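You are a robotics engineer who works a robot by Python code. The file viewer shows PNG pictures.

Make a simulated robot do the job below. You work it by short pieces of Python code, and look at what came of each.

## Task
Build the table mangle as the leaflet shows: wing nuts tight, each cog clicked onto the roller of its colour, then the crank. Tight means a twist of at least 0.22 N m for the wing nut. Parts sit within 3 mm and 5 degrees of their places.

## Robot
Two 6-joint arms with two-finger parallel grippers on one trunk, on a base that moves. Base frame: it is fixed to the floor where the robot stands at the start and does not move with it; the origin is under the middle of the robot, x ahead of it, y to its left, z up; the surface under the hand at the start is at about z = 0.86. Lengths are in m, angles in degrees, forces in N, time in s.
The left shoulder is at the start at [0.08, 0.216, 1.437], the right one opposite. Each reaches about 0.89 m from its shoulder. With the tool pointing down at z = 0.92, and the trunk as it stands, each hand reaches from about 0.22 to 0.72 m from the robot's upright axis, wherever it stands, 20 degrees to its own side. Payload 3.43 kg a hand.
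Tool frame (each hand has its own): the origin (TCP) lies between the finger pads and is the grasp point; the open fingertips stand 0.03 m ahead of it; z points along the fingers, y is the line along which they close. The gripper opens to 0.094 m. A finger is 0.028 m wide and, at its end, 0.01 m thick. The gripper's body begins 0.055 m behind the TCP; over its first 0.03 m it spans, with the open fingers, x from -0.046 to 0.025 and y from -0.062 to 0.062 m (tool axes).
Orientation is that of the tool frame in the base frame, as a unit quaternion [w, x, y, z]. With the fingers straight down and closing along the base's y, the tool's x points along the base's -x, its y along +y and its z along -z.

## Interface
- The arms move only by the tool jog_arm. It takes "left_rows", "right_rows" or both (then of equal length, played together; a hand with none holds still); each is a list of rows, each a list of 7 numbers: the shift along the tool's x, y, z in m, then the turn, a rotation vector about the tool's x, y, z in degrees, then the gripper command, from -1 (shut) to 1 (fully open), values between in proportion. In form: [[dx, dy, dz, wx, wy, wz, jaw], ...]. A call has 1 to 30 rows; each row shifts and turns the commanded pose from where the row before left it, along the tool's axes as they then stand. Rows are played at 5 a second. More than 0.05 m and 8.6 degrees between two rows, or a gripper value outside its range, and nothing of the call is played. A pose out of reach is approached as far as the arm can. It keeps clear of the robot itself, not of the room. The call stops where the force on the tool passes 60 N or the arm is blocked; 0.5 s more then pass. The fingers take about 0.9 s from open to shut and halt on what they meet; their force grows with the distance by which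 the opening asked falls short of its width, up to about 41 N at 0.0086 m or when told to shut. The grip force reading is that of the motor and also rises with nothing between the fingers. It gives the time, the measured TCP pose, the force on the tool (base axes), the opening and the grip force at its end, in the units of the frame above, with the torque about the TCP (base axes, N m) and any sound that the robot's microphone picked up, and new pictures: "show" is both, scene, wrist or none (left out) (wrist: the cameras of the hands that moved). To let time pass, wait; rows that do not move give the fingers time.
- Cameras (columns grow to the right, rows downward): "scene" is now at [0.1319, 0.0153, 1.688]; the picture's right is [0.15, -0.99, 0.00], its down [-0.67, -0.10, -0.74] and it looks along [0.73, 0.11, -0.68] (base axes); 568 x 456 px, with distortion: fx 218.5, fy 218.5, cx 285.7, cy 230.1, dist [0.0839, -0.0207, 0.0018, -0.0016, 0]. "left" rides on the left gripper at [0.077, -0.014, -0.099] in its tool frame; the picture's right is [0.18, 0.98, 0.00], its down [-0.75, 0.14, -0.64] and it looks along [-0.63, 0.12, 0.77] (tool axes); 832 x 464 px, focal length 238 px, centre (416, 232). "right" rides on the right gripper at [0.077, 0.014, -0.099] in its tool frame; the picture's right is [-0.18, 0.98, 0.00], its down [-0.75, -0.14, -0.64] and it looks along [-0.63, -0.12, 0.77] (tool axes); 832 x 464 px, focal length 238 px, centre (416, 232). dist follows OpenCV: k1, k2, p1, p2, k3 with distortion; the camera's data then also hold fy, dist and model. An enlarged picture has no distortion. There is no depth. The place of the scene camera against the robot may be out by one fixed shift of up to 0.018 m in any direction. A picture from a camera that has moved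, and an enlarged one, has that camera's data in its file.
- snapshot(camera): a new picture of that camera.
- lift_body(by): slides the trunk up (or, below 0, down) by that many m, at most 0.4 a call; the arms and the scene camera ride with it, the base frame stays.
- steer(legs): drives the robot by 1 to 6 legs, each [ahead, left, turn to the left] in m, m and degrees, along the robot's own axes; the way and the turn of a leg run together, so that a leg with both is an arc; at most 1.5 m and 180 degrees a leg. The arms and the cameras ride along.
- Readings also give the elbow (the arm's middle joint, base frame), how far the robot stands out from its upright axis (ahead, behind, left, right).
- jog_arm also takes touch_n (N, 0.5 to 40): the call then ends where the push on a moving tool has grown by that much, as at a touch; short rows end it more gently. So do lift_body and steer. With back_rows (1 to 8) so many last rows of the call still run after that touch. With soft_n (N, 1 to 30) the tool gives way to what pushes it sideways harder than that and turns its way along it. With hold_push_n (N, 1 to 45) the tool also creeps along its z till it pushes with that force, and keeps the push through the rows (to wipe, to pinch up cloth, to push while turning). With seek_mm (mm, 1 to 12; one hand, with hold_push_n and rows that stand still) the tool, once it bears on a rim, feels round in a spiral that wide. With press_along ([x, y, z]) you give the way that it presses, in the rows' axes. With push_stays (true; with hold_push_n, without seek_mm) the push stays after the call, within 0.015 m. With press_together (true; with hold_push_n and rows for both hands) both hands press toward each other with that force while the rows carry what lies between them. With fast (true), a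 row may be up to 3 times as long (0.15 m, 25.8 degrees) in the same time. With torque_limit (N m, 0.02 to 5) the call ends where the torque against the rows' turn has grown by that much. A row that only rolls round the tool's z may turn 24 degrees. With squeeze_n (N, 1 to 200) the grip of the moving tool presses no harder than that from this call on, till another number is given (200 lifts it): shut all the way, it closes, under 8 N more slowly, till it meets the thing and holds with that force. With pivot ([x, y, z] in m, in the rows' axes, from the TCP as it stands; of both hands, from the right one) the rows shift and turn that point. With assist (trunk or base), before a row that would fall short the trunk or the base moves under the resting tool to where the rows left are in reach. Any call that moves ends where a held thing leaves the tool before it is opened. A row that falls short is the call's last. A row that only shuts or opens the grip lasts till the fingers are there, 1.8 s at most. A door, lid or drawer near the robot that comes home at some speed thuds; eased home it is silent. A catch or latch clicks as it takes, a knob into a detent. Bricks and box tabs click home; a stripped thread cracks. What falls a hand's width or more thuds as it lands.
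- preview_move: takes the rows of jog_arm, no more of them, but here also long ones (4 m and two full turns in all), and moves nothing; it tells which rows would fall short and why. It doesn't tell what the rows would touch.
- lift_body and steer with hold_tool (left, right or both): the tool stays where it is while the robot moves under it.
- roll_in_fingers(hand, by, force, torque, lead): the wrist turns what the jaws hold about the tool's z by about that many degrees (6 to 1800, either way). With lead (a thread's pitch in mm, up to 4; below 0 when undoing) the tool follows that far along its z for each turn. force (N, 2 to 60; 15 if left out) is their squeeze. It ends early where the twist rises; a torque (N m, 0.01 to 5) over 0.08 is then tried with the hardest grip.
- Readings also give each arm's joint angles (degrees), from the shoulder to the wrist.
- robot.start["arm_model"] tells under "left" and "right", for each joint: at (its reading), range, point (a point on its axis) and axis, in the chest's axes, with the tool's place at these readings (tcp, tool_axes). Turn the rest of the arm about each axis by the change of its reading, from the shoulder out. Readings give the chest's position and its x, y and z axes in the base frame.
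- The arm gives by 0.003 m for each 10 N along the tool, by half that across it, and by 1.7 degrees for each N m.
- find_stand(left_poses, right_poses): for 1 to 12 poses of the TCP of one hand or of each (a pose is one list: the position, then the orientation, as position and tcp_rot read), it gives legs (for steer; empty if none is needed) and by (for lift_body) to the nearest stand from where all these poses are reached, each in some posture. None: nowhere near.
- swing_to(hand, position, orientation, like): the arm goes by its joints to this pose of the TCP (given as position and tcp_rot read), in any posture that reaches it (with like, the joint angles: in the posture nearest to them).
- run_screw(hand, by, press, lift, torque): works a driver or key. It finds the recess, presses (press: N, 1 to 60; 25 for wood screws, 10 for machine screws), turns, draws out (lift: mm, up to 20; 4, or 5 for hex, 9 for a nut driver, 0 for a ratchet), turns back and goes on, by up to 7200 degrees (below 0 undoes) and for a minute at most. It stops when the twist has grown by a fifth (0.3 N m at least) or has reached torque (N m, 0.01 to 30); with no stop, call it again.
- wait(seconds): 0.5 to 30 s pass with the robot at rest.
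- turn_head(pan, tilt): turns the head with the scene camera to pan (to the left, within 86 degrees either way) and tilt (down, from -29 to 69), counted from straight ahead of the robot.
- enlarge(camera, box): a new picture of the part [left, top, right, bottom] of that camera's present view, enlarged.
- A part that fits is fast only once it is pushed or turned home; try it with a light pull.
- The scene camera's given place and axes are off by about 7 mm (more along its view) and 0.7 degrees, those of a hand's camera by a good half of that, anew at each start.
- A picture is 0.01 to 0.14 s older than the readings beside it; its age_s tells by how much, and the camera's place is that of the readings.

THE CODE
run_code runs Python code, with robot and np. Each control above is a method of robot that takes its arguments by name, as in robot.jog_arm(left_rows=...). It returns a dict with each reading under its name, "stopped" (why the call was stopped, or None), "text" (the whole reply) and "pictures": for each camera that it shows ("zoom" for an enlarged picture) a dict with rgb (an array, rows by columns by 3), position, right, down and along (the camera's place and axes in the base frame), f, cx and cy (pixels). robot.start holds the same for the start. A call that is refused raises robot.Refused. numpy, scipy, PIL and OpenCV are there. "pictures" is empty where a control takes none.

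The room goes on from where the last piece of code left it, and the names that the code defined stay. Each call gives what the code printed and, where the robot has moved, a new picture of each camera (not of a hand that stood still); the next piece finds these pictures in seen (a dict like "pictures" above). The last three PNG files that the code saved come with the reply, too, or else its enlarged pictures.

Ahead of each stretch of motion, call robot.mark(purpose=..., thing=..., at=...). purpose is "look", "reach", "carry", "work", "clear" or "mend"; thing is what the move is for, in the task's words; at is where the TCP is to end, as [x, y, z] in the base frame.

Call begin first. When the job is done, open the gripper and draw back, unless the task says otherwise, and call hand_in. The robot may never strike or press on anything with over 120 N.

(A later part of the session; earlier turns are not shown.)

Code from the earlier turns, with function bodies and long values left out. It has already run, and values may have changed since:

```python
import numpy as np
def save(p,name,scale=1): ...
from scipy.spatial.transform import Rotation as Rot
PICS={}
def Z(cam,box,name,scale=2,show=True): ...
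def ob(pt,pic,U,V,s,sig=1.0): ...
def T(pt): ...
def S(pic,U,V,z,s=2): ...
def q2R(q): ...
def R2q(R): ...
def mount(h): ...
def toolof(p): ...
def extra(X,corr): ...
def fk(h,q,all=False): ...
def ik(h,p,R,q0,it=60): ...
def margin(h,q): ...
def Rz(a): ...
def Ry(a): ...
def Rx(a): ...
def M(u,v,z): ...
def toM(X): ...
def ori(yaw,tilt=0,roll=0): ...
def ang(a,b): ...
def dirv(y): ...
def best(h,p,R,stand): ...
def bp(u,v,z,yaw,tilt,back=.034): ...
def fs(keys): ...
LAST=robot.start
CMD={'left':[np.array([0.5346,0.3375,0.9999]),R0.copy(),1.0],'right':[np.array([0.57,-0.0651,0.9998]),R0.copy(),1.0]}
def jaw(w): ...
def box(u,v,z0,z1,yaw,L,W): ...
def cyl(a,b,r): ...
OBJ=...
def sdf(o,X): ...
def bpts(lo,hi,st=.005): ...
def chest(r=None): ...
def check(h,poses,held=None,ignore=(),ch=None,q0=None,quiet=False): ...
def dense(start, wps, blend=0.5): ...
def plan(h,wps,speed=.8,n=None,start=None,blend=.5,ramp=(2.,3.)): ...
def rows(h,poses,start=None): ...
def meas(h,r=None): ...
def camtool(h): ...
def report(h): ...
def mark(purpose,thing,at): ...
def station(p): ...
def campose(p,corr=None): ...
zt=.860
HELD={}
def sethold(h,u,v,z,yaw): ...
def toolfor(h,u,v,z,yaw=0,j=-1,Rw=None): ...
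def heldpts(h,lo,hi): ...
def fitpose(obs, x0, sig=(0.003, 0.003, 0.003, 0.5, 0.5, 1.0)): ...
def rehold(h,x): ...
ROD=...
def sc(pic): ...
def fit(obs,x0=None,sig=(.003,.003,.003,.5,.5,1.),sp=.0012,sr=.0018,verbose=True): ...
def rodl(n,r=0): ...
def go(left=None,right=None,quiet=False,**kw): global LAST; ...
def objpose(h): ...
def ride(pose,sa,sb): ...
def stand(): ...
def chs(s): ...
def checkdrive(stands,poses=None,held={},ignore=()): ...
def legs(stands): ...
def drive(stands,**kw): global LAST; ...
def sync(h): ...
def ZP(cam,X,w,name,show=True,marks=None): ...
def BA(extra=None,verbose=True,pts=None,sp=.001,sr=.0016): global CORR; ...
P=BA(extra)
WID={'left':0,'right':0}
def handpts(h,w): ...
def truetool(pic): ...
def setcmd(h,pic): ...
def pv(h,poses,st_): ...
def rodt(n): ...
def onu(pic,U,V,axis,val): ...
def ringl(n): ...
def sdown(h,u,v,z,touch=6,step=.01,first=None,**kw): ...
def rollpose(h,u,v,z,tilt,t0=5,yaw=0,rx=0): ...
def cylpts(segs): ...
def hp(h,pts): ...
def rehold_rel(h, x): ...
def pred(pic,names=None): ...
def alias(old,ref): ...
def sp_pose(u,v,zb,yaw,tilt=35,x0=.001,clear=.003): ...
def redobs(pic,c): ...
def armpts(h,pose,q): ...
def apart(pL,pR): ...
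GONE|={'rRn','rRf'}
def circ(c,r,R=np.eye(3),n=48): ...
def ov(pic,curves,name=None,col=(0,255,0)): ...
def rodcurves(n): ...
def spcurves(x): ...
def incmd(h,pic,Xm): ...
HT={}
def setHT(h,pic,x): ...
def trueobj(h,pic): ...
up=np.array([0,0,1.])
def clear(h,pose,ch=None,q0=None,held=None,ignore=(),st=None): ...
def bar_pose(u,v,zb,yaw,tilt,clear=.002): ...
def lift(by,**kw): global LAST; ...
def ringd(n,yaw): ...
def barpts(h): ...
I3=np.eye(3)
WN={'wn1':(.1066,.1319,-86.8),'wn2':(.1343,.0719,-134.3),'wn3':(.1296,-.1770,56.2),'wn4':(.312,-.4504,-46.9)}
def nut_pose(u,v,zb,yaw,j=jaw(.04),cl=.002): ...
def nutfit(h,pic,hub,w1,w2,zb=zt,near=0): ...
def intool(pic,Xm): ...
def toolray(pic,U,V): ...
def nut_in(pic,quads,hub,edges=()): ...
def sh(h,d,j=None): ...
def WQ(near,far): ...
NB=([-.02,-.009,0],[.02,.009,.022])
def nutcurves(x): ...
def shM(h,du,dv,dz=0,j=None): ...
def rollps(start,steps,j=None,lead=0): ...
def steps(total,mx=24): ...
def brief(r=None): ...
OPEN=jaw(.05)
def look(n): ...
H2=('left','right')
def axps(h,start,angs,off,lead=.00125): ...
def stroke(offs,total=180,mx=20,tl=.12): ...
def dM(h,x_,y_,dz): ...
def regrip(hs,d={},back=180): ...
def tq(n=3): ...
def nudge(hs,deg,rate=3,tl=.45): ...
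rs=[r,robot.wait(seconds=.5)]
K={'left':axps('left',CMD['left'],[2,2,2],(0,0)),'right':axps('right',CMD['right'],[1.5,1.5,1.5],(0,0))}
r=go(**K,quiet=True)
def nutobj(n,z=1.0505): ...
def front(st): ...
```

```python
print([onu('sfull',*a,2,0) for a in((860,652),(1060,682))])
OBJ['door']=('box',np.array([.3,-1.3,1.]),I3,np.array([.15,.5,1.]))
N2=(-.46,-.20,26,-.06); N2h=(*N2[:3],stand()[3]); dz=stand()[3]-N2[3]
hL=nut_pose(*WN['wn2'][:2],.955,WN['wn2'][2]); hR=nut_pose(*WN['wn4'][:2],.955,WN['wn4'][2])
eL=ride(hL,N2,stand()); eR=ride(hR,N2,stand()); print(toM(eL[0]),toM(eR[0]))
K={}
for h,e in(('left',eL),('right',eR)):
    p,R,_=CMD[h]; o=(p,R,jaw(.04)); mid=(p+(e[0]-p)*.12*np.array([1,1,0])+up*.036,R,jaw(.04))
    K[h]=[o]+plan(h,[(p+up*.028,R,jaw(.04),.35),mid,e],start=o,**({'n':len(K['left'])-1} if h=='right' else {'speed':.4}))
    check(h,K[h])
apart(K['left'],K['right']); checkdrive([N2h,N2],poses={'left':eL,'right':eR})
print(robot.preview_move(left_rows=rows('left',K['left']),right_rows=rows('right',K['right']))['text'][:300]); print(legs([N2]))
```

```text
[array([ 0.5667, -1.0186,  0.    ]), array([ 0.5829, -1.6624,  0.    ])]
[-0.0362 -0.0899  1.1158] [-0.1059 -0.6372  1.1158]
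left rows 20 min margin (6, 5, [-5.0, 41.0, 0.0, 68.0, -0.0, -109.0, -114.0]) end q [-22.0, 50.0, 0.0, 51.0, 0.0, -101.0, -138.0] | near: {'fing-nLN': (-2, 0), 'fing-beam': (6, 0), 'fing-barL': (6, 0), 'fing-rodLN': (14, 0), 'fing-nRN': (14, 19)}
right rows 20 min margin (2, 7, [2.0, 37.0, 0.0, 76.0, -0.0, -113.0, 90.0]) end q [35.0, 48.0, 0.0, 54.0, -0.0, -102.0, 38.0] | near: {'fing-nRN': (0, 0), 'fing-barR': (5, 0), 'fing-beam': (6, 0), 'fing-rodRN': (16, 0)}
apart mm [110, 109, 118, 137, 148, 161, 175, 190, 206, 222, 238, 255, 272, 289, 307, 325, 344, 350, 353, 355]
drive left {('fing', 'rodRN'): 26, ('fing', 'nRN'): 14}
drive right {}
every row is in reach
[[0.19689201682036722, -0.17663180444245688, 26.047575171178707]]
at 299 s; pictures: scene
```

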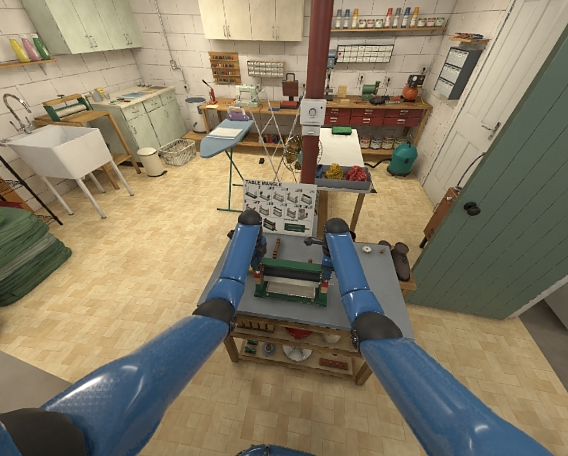

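```python
p,R,_=CMD['right']; o=(p,R,jaw(.04)); Rm_=ori(-82,0)
K['right']=[o]+plan('right',[(p+up*.03,R,jaw(.04),.3),(M(-.012,-.40,1.115),Rm_,jaw(.04)),eR],start=o,n=len(K['left'])-1)
check('right',K['right'])
mark('reach','wing nut',hR[0])
r=go(**K)
r=drive([N2h])
print(toM(CMD['left'][0]),toM(CMD['right'][0]))
s=stand(); checkdrive([(*s[:3],N2[3])])
```

```text
right rows 20 min margin (8, 4, [-7.0, 43.0, 0.0, 64.0, -0.0, -107.0, 101.0]) end q [35.0, 48.0, 0.0, 54.0, -0.0, -102.0, 38.0] | near: {'fing-nRN': (0, 0), 'fing-barR': (5, 0), 'fing-beam': (6, 0), 'fing-rodRN': (16, 0)}
left M [-0.0374 -0.0895  1.1175] read-cmd [ 0.4  0.3 -0.1] cam-cmd [-1.1  0.5  1.7] rot [0.08 0.07 0.28] F [0.0, 0.6, 0.9] T [0.01, 0.01, -0.01] w 0.0397 0.0 q [-22.1, 49.8, 0.0, 50.4, 0.0, -100.4, -138.0]
right M [-0.1024 -0.6369  1.1166] read-cmd [ 3.  -0.2 -0.5] cam-cmd [ 3.5 -0.1  0.8] rot [ 0.09 -0.11  0.5 ] F [-0.3, 0.1, -0.2] T [0.02, 0.01, -0.01] w 0.0395 0.1 q [34.6, 48.9, 0.0, 52.1, 0.1, -101.1, 37.8]
t 303.6 chest [-0.0149, 0.282, 1.5058]
stopped None stand [-0.4637 -0.1972 26.0324  0.0676] [0.1991, 0.1331, 19.9] t 306.5
left M [0.1311 0.0754 1.1177] read-cmd [ 2.1 -0.6  2.2] cam-cmd [0.  1.4 3.4] rot [0.01 0.06 0.33] F [0.5, 1.3, -0.1] T [-0.01, -0.02, 0.04] w 0.0397 0.0 q [-22.0, 49.7, 0.0, 50.7, 0.0, -100.5, -138.0]
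right M [ 0.3139 -0.4481  1.1177] read-cmd [ 5.5 -0.5  1.3] cam-cmd [ 4.8 -0.4  3.4] rot [ 0.04 -0.1   0.46] F [0.7, 1.2, 0.1] T [-0.02, 0.01, -0.03] w 0.0395 0.0 q [34.5, 48.9, 0.0, 52.2, 0.1, -101.2, 37.9]
[0.1312 0.074  1.1143] [ 0.3091 -0.4482  1.1143]
drive left {}
drive right {}
at 307 s; pictures: scene, right, left
```

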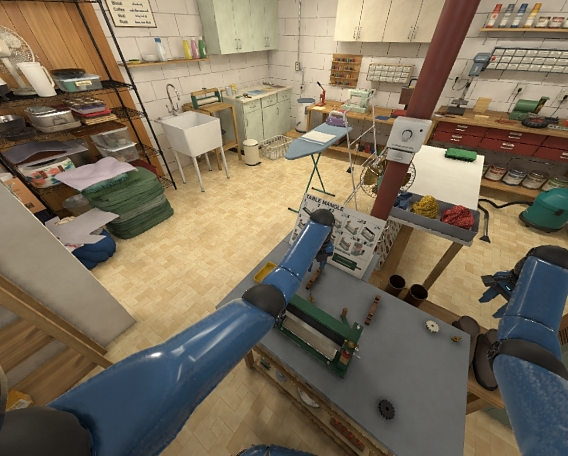

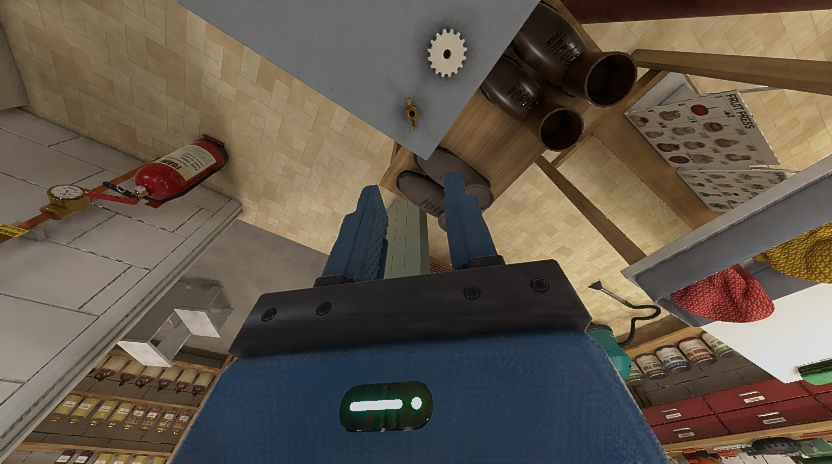

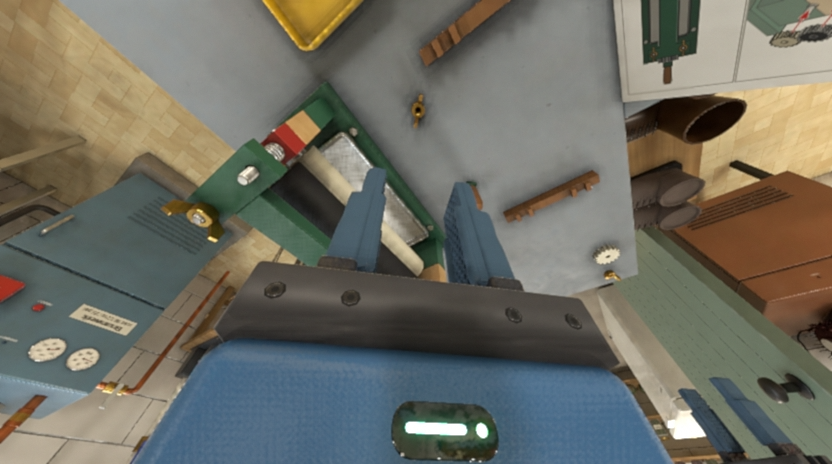

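```python
Z('right',[370,10,570,122],'r87',1.5); pred('r87')
mark('reach','wing nut',hR[0])
r=lift(N2[3]-stand()[3])
ZP('left',M(*WN['wn2'][:2],.872),200,'l88'); ZP('right',M(*WN['wn4'][:2],.872),200,'r88'); pred('l88'); pred('r88')
```

```text
r87 {'cogW': (489, 259), 'wn4': (268, 638)}
lift -0.12640000000000007 None 308.6
left M [0.1322 0.0731 0.9899] read-cmd [ 3.  -0.6  1. ] cam-cmd [ 0.9 -1.   2. ] rot [0.06 0.02 0.23] F [0.3, -0.1, 0.3] T [0.01, 0.01, -0.01] w 0.0397 0.0 q [-22.0, 49.8, 0.0, 50.7, 0.0, -100.6, -137.9]
right M [ 0.3156 -0.4479  0.9895] read-cmd [ 5.8 -0.6  2.4] cam-cmd [ 6.5 -0.3  1.6] rot [ 0.07 -0.08  0.41] F [0.4, 0.0, 0.5] T [0.01, 0.03, -0.02] w 0.0395 0.0 q [34.5, 49.0, 0.0, 52.3, 0.1, -101.3, 37.9]
l88 {'boltFL': (45, 533), 'wn2': (624, 344)}
r88 {'wn4': (623, 346)}
at 309 s; pictures: scene, right, left, r87.png, l88.png, r88.png
```

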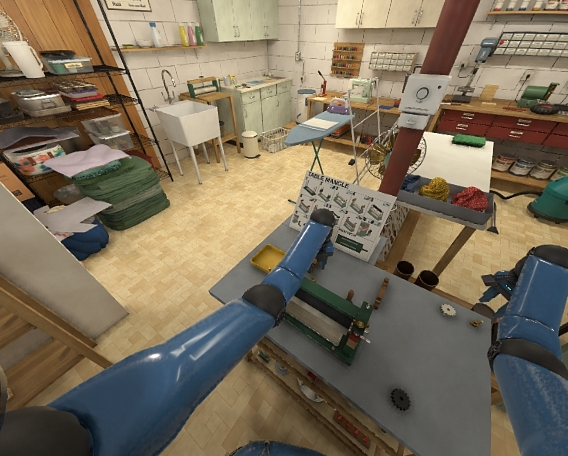

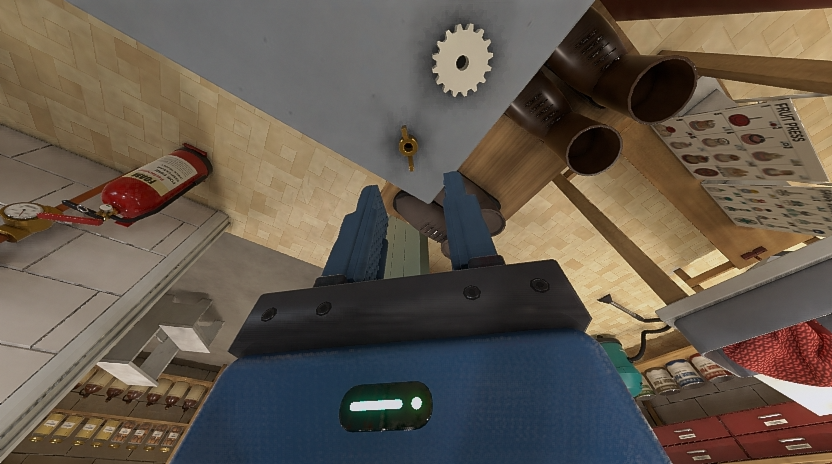

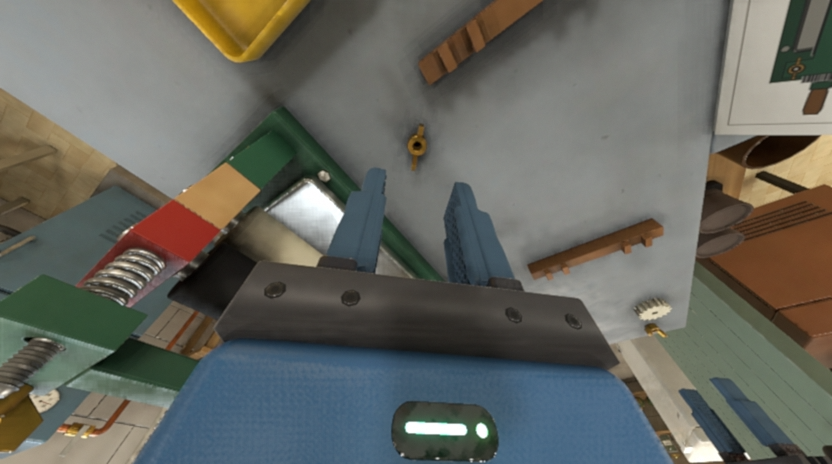

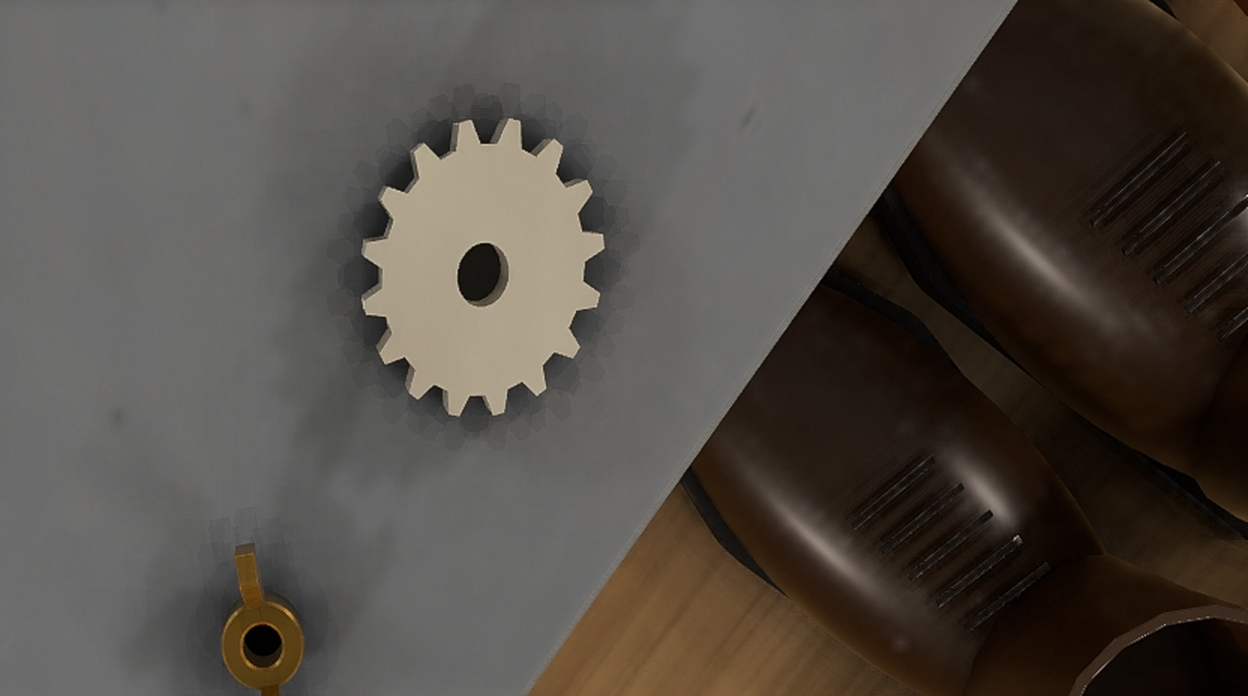

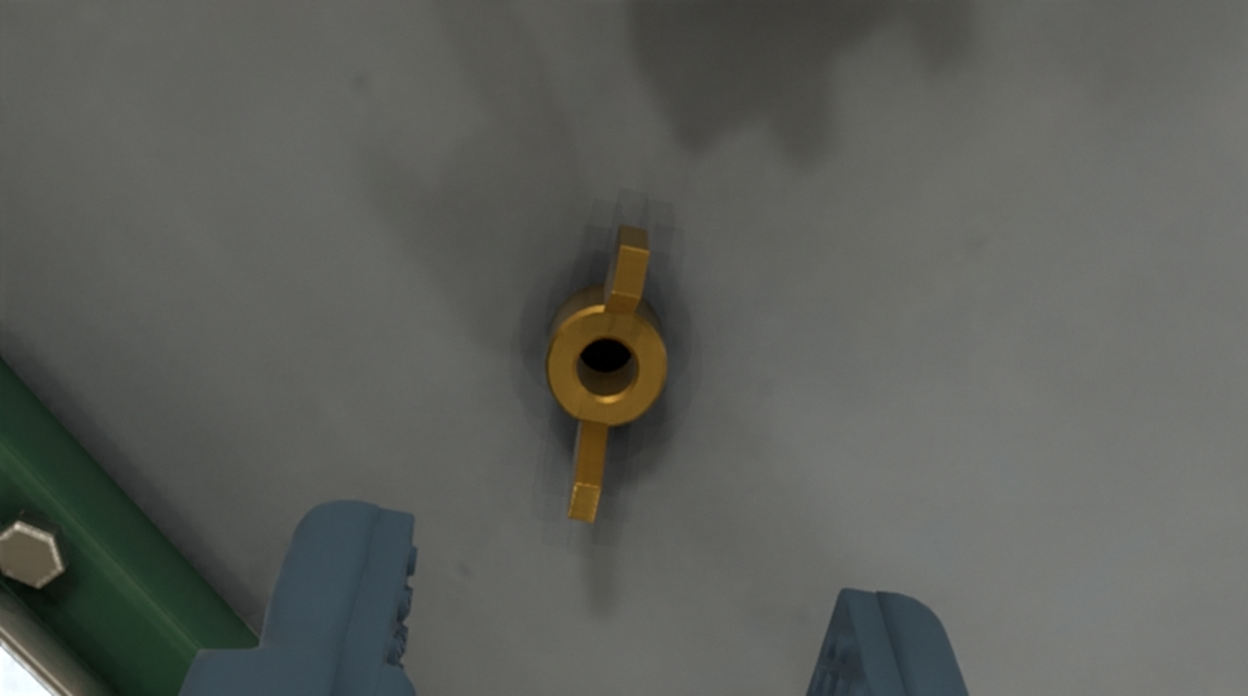

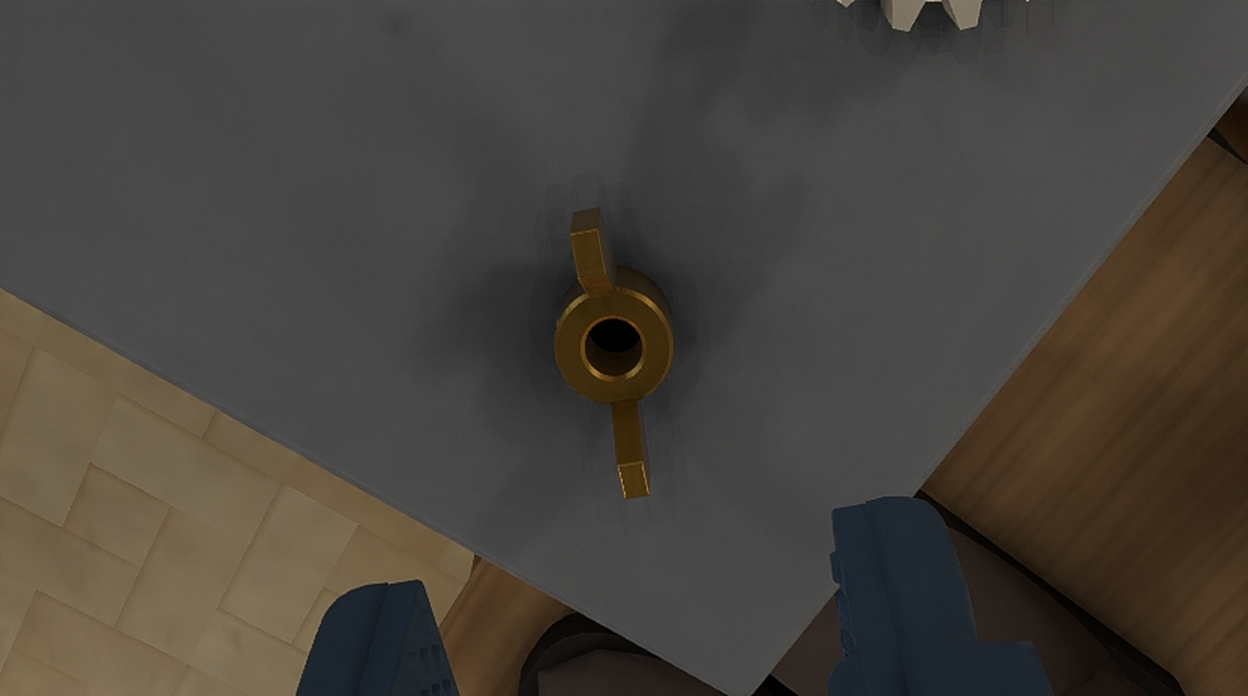

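```python
print({k:np.round(toM(v),4).tolist() for k,v in P.items() if k not in GONE})
print(list(OBJ)); print(WN, NB if not isinstance(NB,np.ndarray) else NB.shape, OPEN)
```

```text
{'cogB': [-0.0518, -0.3005, 0.8737], 'bar1': [-0.0827, -0.3666, 0.8737], 'boltNR': [-0.0505, -0.1001, 0.8831], 'crH': [0.1, -0.1216, 0.8735], 'crT': [0.1431, -0.0749, 0.9255], 'barc': [-0.0676, -0.3541, 0.8735], 'spot': [-0.1073, -0.1711, 0.8593], 'rodRFt': [0.0317, -0.1395, 1.0644], 'boltNL': [-0.0507, 0.0998, 0.8835], 'boltFL': [0.0502, 0.0999, 0.8837], 'bar2': [-0.0829, -0.4303, 0.874], 'barc2': [-0.068, -0.4431, 0.8738], 'bar3': [0.1965, -0.3674, 0.8742], 'bar4': [0.196, -0.4308, 0.8746], 'cogW': [0.3111, -0.3726, 0.8745], 'rodRNt': [-0.0326, -0.1399, 1.0647], 'rodLFt': [0.0314, 0.1407, 1.063], 'rodLNt': [-0.0326, 0.1399, 1.0632], 'wn2': [0.1346, 0.0717, 0.8699], 'wn4': [0.312, -0.4504, 0.8707], 'rLc': [0.0438, 0.1524, 1.01], 'barc4': [0.2113, -0.4439, 0.8742], 'barc5': [0.1823, -0.4437, 0.8742], 'rRc': [0.0443, -0.1514, 1.01], 'rRc2': [0.0441, -0.1279, 1.01], 'jLf': [0.0169, 0.1252, 1.0505], 'jLn': [-0.0177, 0.1246, 1.0505], 'jRf': [0.0171, -0.1238, 1.0505], 'jRn': [-0.0173, -0.1235, 1.0505], 'cRi': [0.0444, -0.1246, 1.0505], 'cLo': [0.0445, 0.1552, 1.0505], 'boltFR': [0.0502, -0.1002, 0.8835]}
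['table', 'base', 'tray', 'gR', 'gL', 'wR', 'wL', 'rR', 'cream', 'cradL', 'cradR', 'ytray', 'leaf', 'cogB', 'cogW', 'crank', 'sp4', 'wn2', 'wn4', 'shoes', 'rodLN', 'rodLF', 'rodRN', 'rodRF', 'creamS', 'black', 'blackS', 'rL', 'sp2', 'sp1', 'sp3', 'beam', 'barL', 'barR', 'nLN', 'nRN', 'door']
{'wn1': (0.1066, 0.1319, -86.8), 'wn2': (0.1343, 0.0719, -134.3), 'wn3': (0.1296, -0.177, 56.2), 'wn4': (0.312, -0.4504, -46.9)} ([-0.02, -0.009, 0], [0.02, 0.009, 0.022]) 0.06382978723404253
at 309 s; pictures: none, as the robot has not moved
```

```python
x=fit([('P','wn2','l88',607,370),('P','boltFL','l88',31,553),('P','wn4','r88',613,348)],sp=.005)
cL,yL=nutfit('left','l88',(607,370),(627,272),(585,502),near=-134.3)
cR,yR=nutfit('right','r88',(613,348),(589,254),(633,480),near=-46.9)
for h in H2: print(h,toM(CMD[h][0]),CMD[h][2],LAST[h+'_joint angles'])
print(stand())
save(PICS['l88'],'l88.png',1.5); save(PICS['r88'],'r88.png',1.5)
```

```text
pose [0. 0. 0. 0. 0. 0.] sd [3. 3. 3.] [0.5 0.5 1. ]
 res [ 0.3  1.2 -0.9 -0.7 -0.   0. ]
  left [ 4.   0.9 -0.7] [0.03 0.02 0.09]
  right [ 1.2  0.9 -0.2] [ 0. -0.  0.]
left hub [0.1298 0.0712 0.8694] wing mid [0.13   0.0721 0.8804] span 0.033135608944184394 yaw -133.75885293321844
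right hub [ 0.3042 -0.4519  0.8693] wing mid [ 0.3041 -0.4514  0.8803] span 0.033222222852686424 yaw -47.68359900187769
left [0.1312 0.074  0.9879] -0.14893617021276595 [-22.0, 49.8, 0.0, 50.7, 0.0, -100.6, -137.9]
right [ 0.3091 -0.4482  0.9879] -0.14893617021276595 [34.5, 49.0, 0.0, 52.3, 0.1, -101.3, 37.9]
(np.float64(-0.4604587385699601), np.float64(-0.1977151960298916), np.float64(26.014317073592157), np.float64(-0.058800000000000185))
at 309 s; pictures: l88.png, r88.png
```

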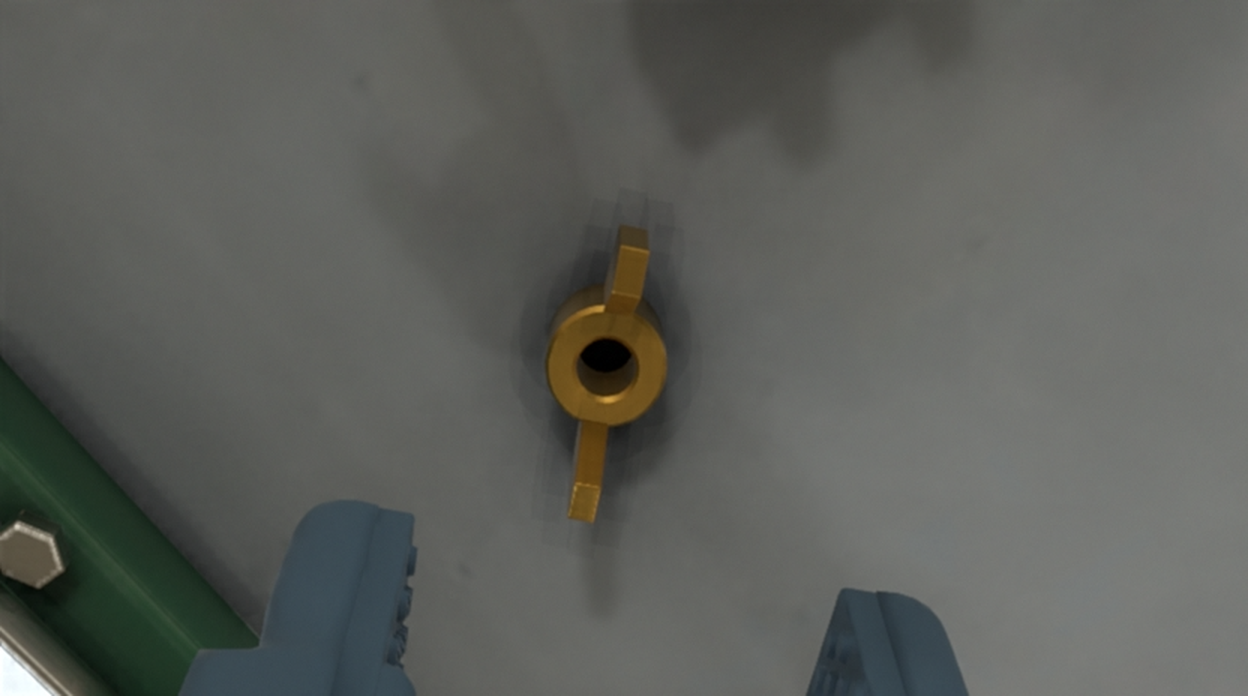

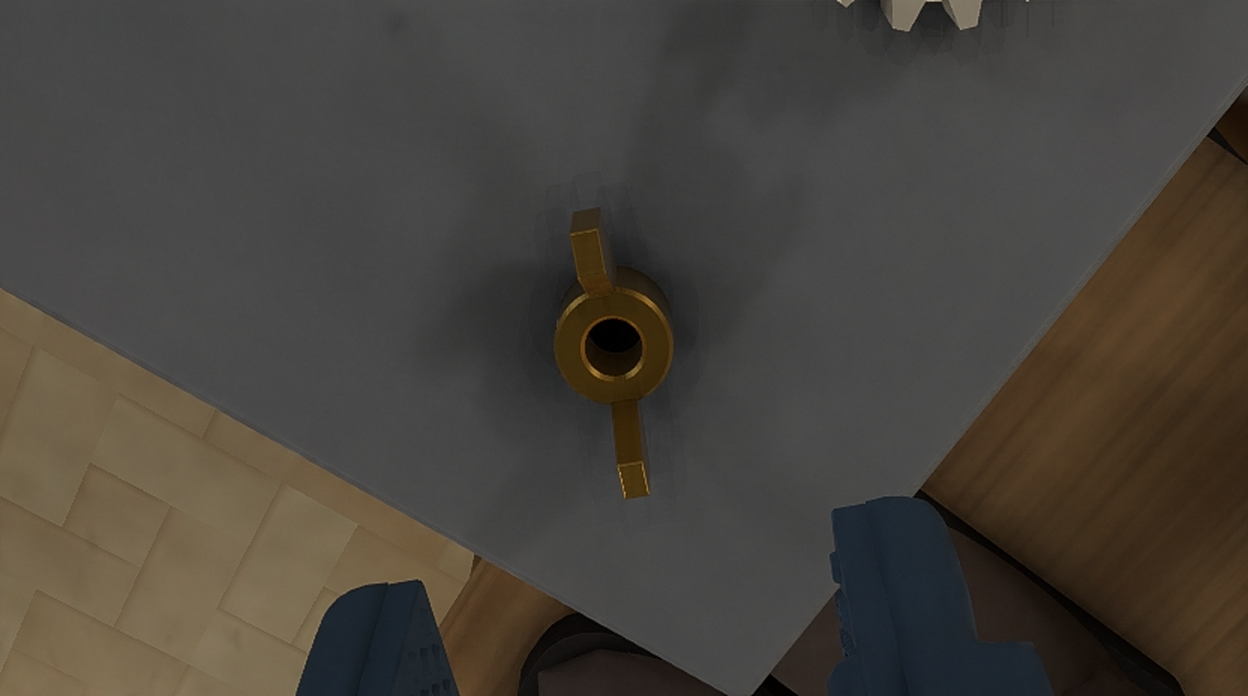

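```python
tL=nut_pose(cL[0],cL[1],cL[2]-.0107+.002,yL,jaw(.036)); tR=nut_pose(cR[0],cR[1],cR[2]-.0107+.002,yR,jaw(.036))
pL=plan('left',[(tL[0]+up*.04,tL[1],tL[2]),tL]); pR=plan('right',[(tR[0]+up*.04,tR[1],tR[2]),tR])
check('left',pL,ignore=('wn2',)); check('right',pR,ignore=('wn4',))
print(robot.preview_move(left_rows=rows('left',pL))['text'][:200]);print(robot.preview_move(right_rows=rows('right',pR))['text'][:200])
print(len(pL),len(pR))
```

```text
left rows 5 min margin (15, 0, [-22.0, 49.0, 0.0, 51.0, 0.0, -100.0, -138.0]) end q [-22.0, 51.0, 0.0, 31.0, 0.0, -82.0, -138.0] | near: {'fing-table': (3, 4)}
right rows 5 min margin (14, 0, [35.0, 47.0, 0.0, 54.0, -0.0, -101.0, 38.0]) end q [35.0, 48.0, 0.0, 38.0, -0.0, -85.0, 39.0] | near: {'fing-table': (3, 4), 'body-shoes': (16, 4)}
every row is in reach
every row is in reach
5 5
at 309 s; pictures: scene
```

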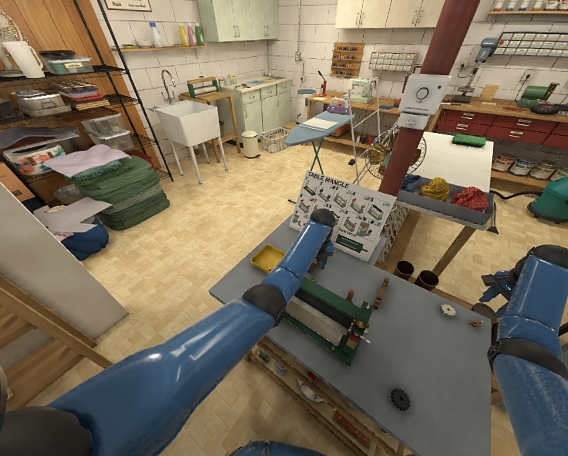

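```python
mark('reach','wing nuts',tR[0])
r=go(left=pL,right=pR); look(89); brief()
```

```text
left M [0.1321 0.0706 0.8917] read-cmd [ 2.8 -1.4 -1.7] cam-cmd [ 2.1 -0.8 -1. ] rot [0.01 0.23 0.36] F [0.3, -0.2, 0.4] T [-0.02, 0.0, 0.01] w 0.0357 0.0 q [-22.4, 53.5, 0.0, 25.8, 0.0, -79.5, -137.1]
right M [ 0.3109 -0.4508  0.8942] read-cmd [8.1 0.1 1.1] cam-cmd [6.8 0.4 1.6] rot [0.14 0.09 0.75] F [-0.2, 0.2, -0.5] T [-0.01, 0.03, -0.01] w 0.0358 0.1 q [34.9, 50.2, 0.0, 32.7, 0.1, -83.0, 38.0]
t 310.9 chest [0.2002, 0.133, 1.3779]
  left pos [0.1328 0.0701 0.891 ] F [0.3, -0.2, 0.4] T [-0.02, 0.0, 0.01] w 0.0357 J7 -137.1
  right pos [ 0.3123 -0.451   0.8937] F [-0.2, 0.2, -0.5] T [-0.01, 0.03, -0.01] w 0.0358 J7 38.0
  t 310.9 None chest [0.2002, 0.133, 1.3779]
at 311 s; pictures: scene, right, left, l89.png, r89.png
```

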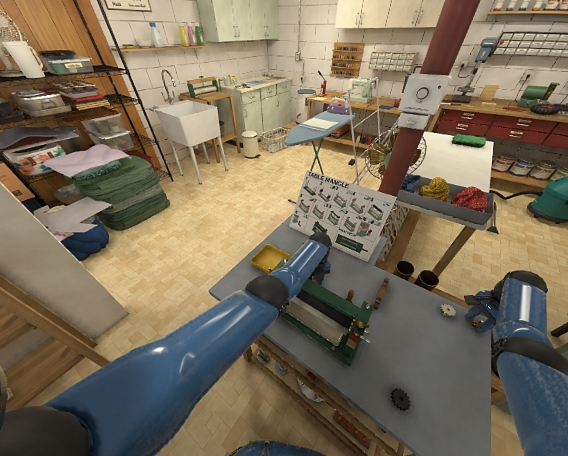

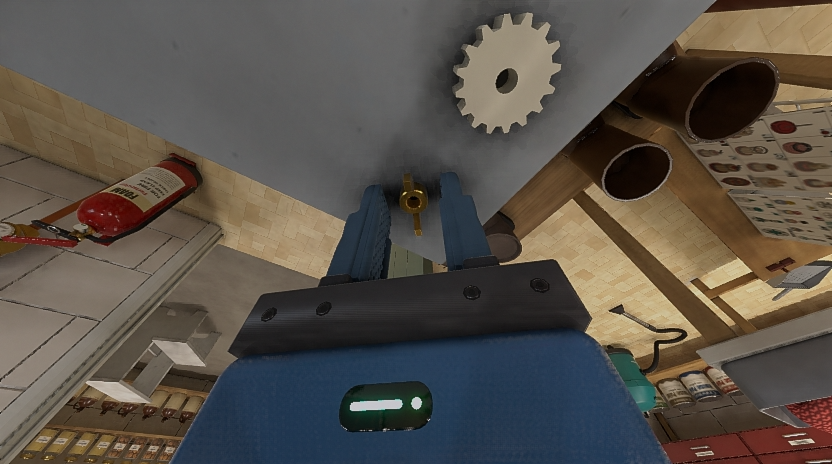

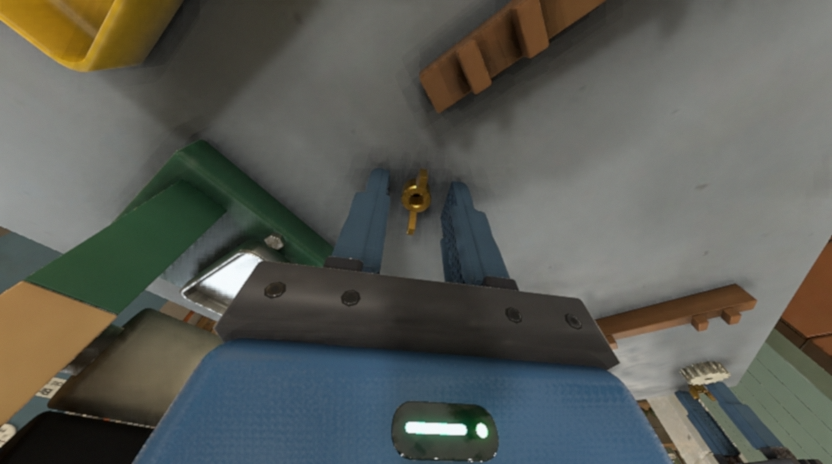

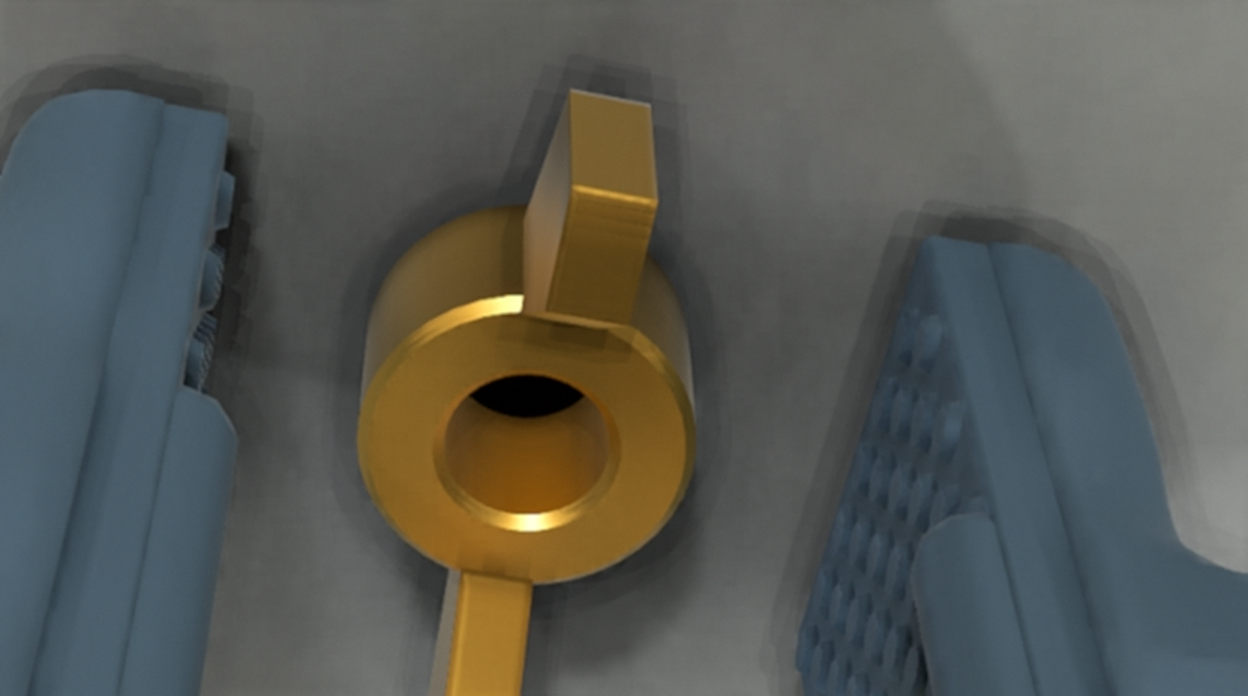

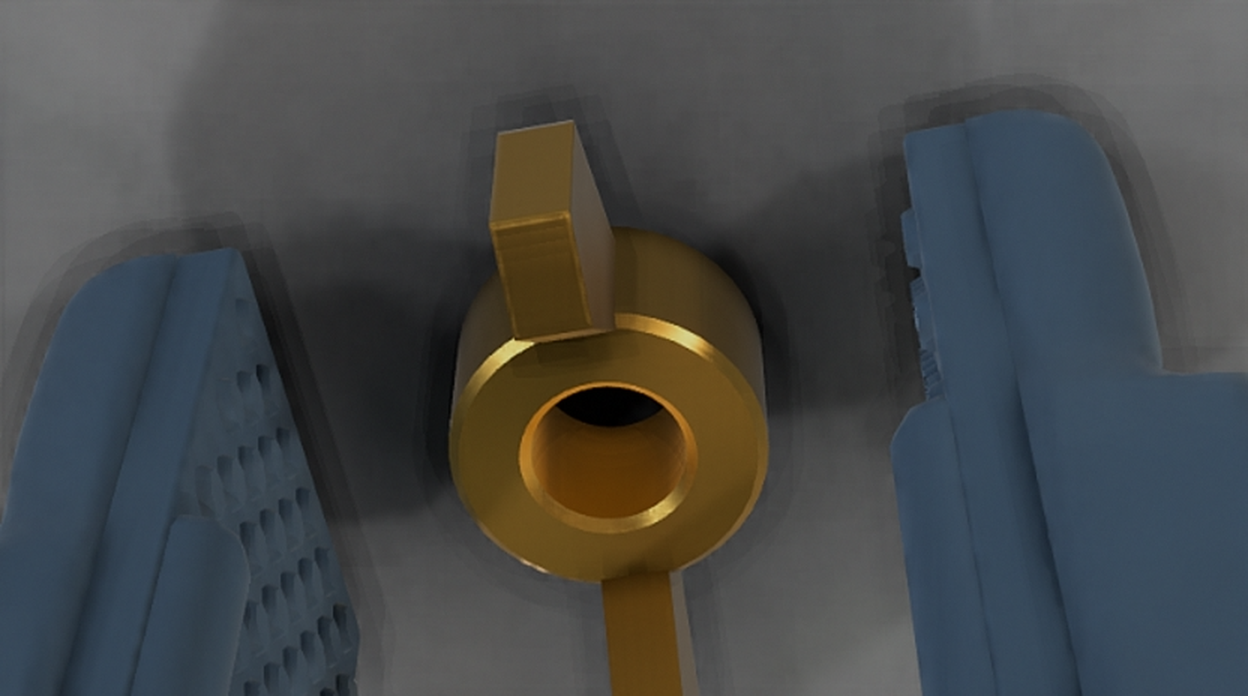

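```python
for h,pic,hub,tt in(('left','l89',(527,450),P['wn2']),('right','r89',(608,457),P['wn4'])):
    t,d=toolray(pic,*hub)
    for zz in (.020,.0213,.023,.025): print(h,zz,np.round((t+d*(zz-t[2])/d[2])*1e3,2))
```

```text
left 0.02 [ 2.33 -0.94 20.  ]
left 0.0213 [ 1.51 -0.79 21.3 ]
left 0.023 [ 0.45 -0.59 23.  ]
left 0.025 [-0.8  -0.35 25.  ]
right 0.02 [ 2.47  0.24 20.  ]
right 0.0213 [ 1.64  0.07 21.3 ]
right 0.023 [ 0.57 -0.15 23.  ]
right 0.025 [-0.69 -0.41 25.  ]
at 311 s; pictures: none, as the robot has not moved
```

```python
xl=nut_in('l89',WQ([(572,185),(657,201),(632,327),(547,315)],[]),(527,450))
xr=nut_in('r89',WQ([(489,222),(569,211),(593,330),(515,338)],[]),(608,457))
def hubdepth(pic,a,b,D=.0175):
    t,d1=toolray(pic,*a); _,d2=toolray(pic,*b); d1=d1/np.linalg.norm(d1); d2=d2/np.linalg.norm(d2)
    L=D/2/np.sin(np.arccos(d1@d2)/2); m=(d1+d2)/np.linalg.norm(d1+d2); return t+m*L
print(hubdepth('l89',(358,440),(696,440))*1e3, hubdepth('r89',(450,450),(769,450))*1e3)
```

```text
l89 [ 5.15 -1.45 25.79] 0.2 rms 0.13
r89 [ 4.54  0.67 27.16] 0.7 rms 0.11
[ 2.1339 -0.9077 21.2657] [ 1.0333  0.0267 22.9502]
at 311 s; pictures: none, as the robot has not moved
```

```python
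a=sh('left',[.0015,-.0006,0]); b=sh('right',[.0006,0,.0016])
r=go(left=[a,(a[0],a[1],jaw(.028)),(a[0],a[1],-1)],right=[b,(b[0],b[1],jaw(.028)),(b[0],b[1],-1)],quiet=True); brief(); look(90)
```

```text
left pos [0.1353 0.0718 0.8921] F [-0.25, -0.17, 0.14] T [0.03, 0.02, -0.03] w 0.0167 J7 -137.3
  right pos [ 0.311  -0.4505  0.8925] F [0.06, 0.01, 0.48] T [0.0, 0.02, 0.02] w 0.0163 J7 38.5
  t 312.5 None chest [0.2001, 0.133, 1.3779]
at 313 s; pictures: scene, right, left, l90.png, r90.png
```

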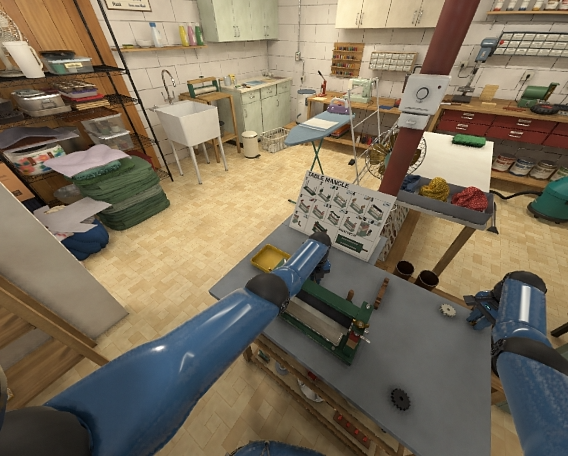

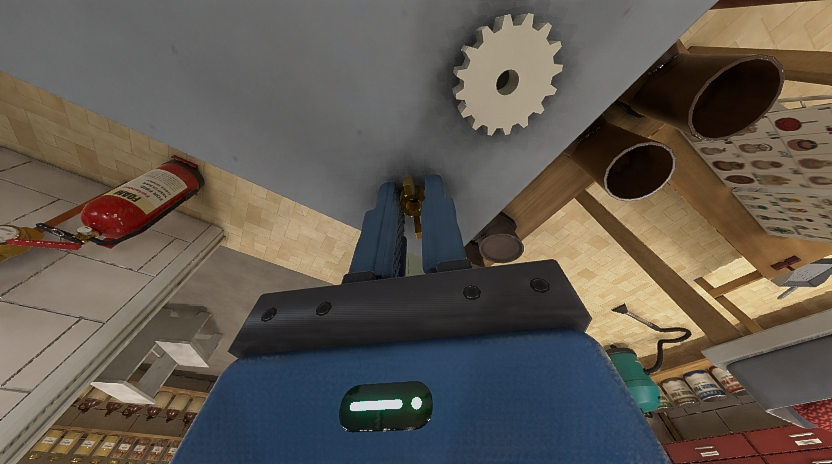

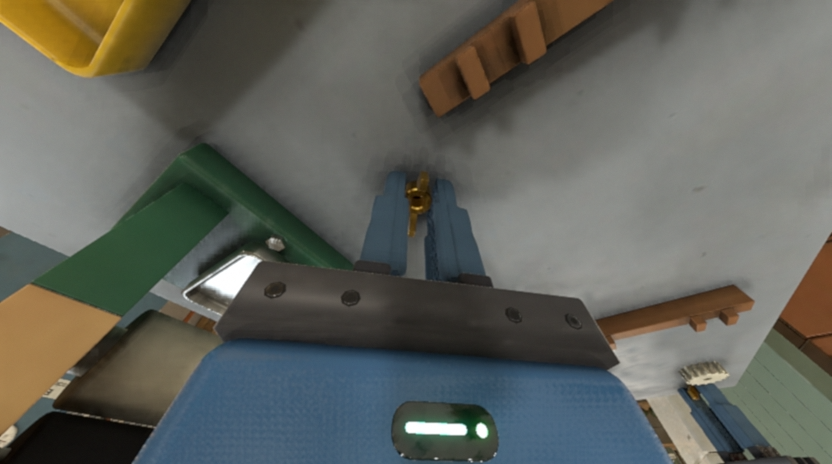

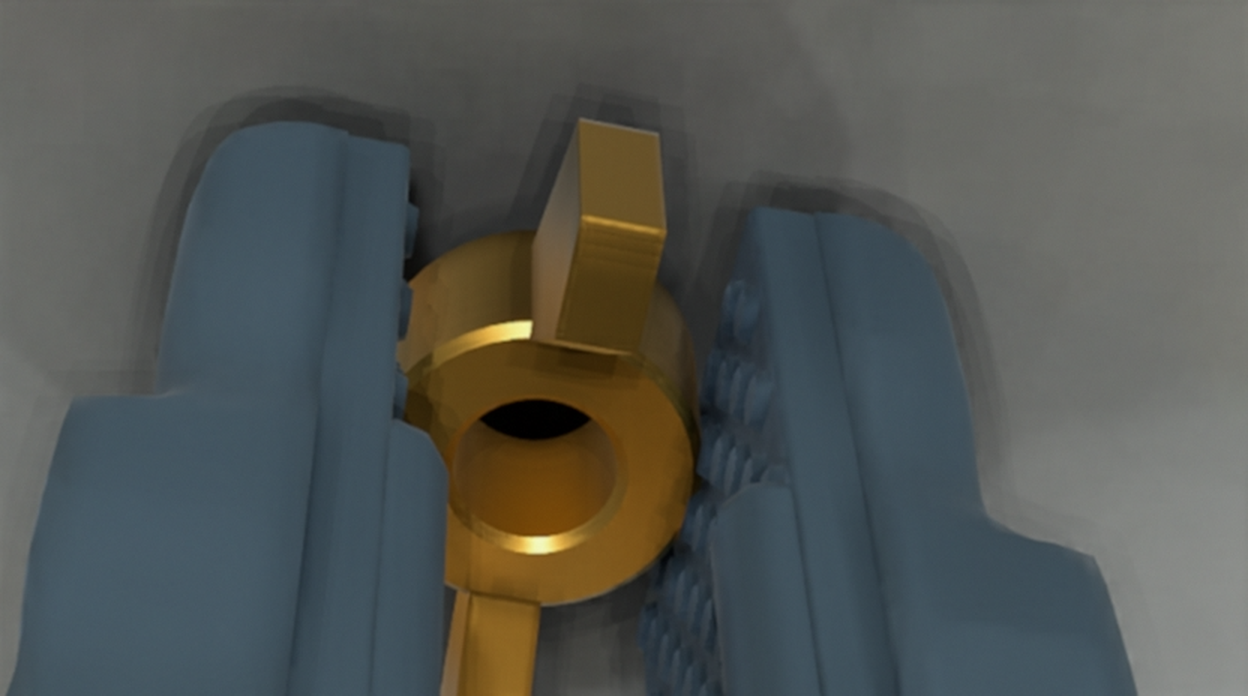

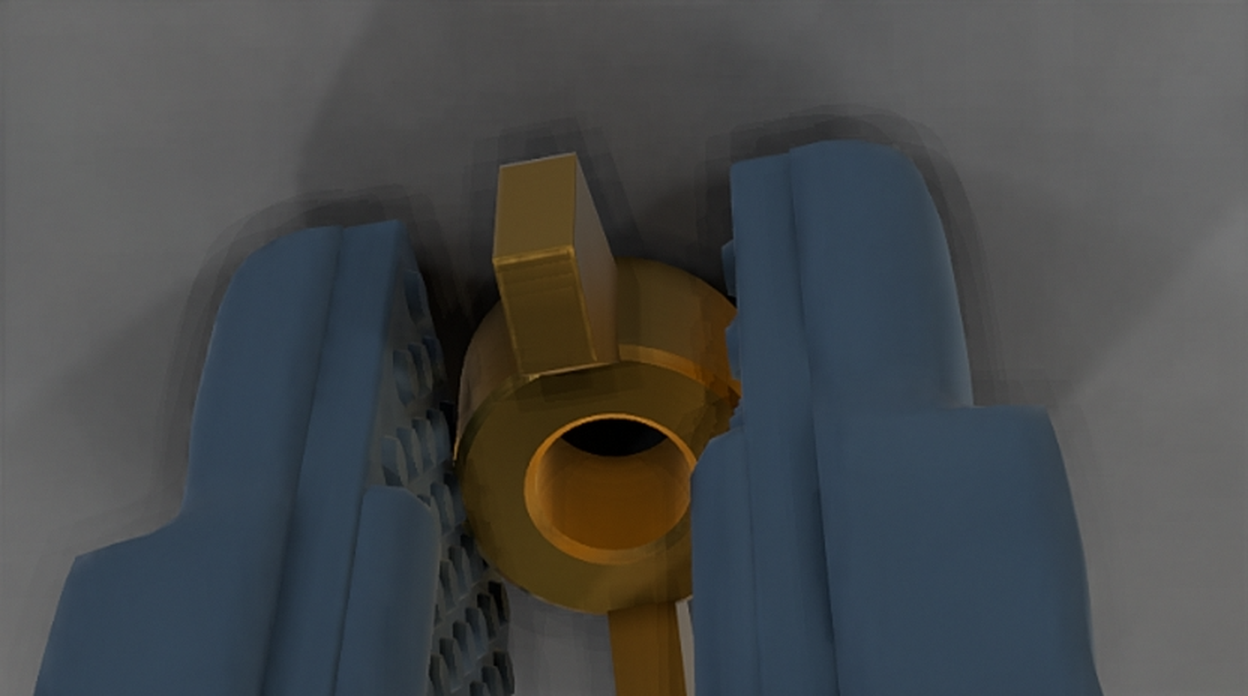

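```python
for h,pic,hub,zs in(('left','l90',(537,475),.0215),('right','r90',(612,488),.0215)):
    t,d=toolray(pic,*hub)
    for zz in (.0205,.0215,.0225): print(h,zz,np.round((t+d*(zz-t[2])/d[2])*1e3,2))
print(HT,HELD)
S1=(-0.635,-0.07,0,.069)
for h,n,yaws in(('left','LF',(150,165,175,-175)),('right','RF',(165,179,-165))):
    for y in yaws:
        for z in (1.125,1.094,1.083):
            m,q=best(h,M(*ROD[n],z),ori(y,0),S1); print(h,y,z,round(m),np.round(q) if q is not None else None)
print(robot.start['arm_model']['left'])
```

```text
left 0.0205 [ 0.61 -0.09 20.5 ]
left 0.0215 [-0.03  0.03 21.5 ]
left 0.0225 [-0.67  0.16 22.5 ]
right 0.0205 [ 0.15  0.01 20.5 ]
right 0.0215 [-0.5  -0.12 21.5 ]
right 0.0225 [-1.14 -0.25 22.5 ]
{'left': (array([0.0004, 0.    , 0.0319]), array([[-1., -0.,  0.],
       [ 0.,  1.,  0.],
       [ 0.,  0., -1.]])), 'right': (array([-0.0001,  0.    ,  0.032 ]), array([[-1., -0.,  0.],
       [ 0.,  1.,  0.],
       [ 0.,  0., -1.]]))} {'right': (array([ 0.0082, -0.0013,  0.0317]), array([[-1.    , -0.0021,  0.0072],
       [-0.002 ,  1.    ,  0.0057],
       [-0.0072,  0.0057, -1.    ]])), 'left': (array([ 0.0072, -0.0005,  0.0295]), array([[-1.    , -0.0019, -0.0019],
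       [-0.0019,  1.    , -0.002 ],
       [ 0.0019, -0.002 , -1.    ]]))}
left 150 1.125 7 [  -1.   43.    0.   65.    0. -108.  151.]
left 150 1.094 12 [  -1.   42.    0.   62.    0. -103.  151.]
left 150 1.083 13 [  -1.   42.    0.   60.    0. -102.  151.]
left 165 1.125 6 [  -1.   43.    0.   65.    0. -108.  166.]
left 165 1.094 6 [  -1.   42.    0.   62.    0. -103.  166.]
left 165 1.083 6 [  -1.   42.    0.   60.    0. -102.  166.]
left 175 1.125 -4 [  -1.   43.    0.   65.    0. -108.  176.]
left 175 1.094 -4 [  -1.   42.    0.   62.    0. -103.  176.]
left 175 1.083 -4 [  -1.   42.    0.   60.    0. -102.  176.]
left -175 1.125 -2 [  -1.   43.    0.   65.    0. -108. -174.]
left -175 1.094 -2 [  -1.   42.    0.   62.    0. -103. -174.]
left -175 1.083 -2 [  -1.   42.    0.   60.    0. -102. -174.]
right 165 1.125 10 [ -14.   47.    0.   58.   -0. -105. -151.]
right 165 1.094 15 [ -14.   46.    0.   54.   -0. -100. -151.]
right 165 1.083 17 [ -14.   46.    0.   52.   -0.  -98. -151.]
right 179 1.125 7 [ -14.   47.    0.   58.   -0. -105. -165.]
right 179 1.094 7 [ -14.   46.    0.   54.   -0. -100. -165.]
right 179 1.083 7 [ -14.   46.    0.   52.   -0.  -98. -165.]
right -165 1.125 -7 [ -14.   47.    0.   58.   -0. -105.  179.]
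right -165 1.094 -7 [ -14.   46.    0.   54.   -0. -100.  179.]
right -165 1.083 -7 [-14.  46.   0.  52.  -0. -98. 179.]
{'at': [15.01, 21.09, 0.0, 92.41, 0.0, -113.5, -15.01], 'range': [[-107.0, 107.0], [-66.0, 124.0], [0.0, 0.0], [2.0, 147.0], [-164.0, 164.0], [-115.0, 115.0], [-172.0, 172.0]], 'point': [[0.0796, 0.2155, 0.1021], [0.0796, 0.2155, 0.0002], [0.1174, 0.2257, -0.1012], [0.239, 0.2583, -0.3246], [0.3433, 0.2862, -0.318], [0.5345, 0.3375, -0.2318], [0.5345, 0.3375, -0.3018]], 'axis': [[-0.0003, -0.0001, 1.0], [0.259, -0.9659, 0.0], [0.0, 0.0, 0.0], [0.259, -0.9659, 0.0], [-0.8857, -0.2375, -0.3989], [0.259, -0.9659, 0.0], [-0.0001, -0.0001, 1.0]], 'slides': [False, False, False, False, False, False, False], 'tcp': [0.5346, 0.3375, -0.4368], 'tool_axes': [[-1.0, 0.0, -0.0001], [0.0, 1.0, 0.0001], [0.0001, 0.0001, -1.0]]}
at 313 s; pictures: none, as the robot has not moved
```

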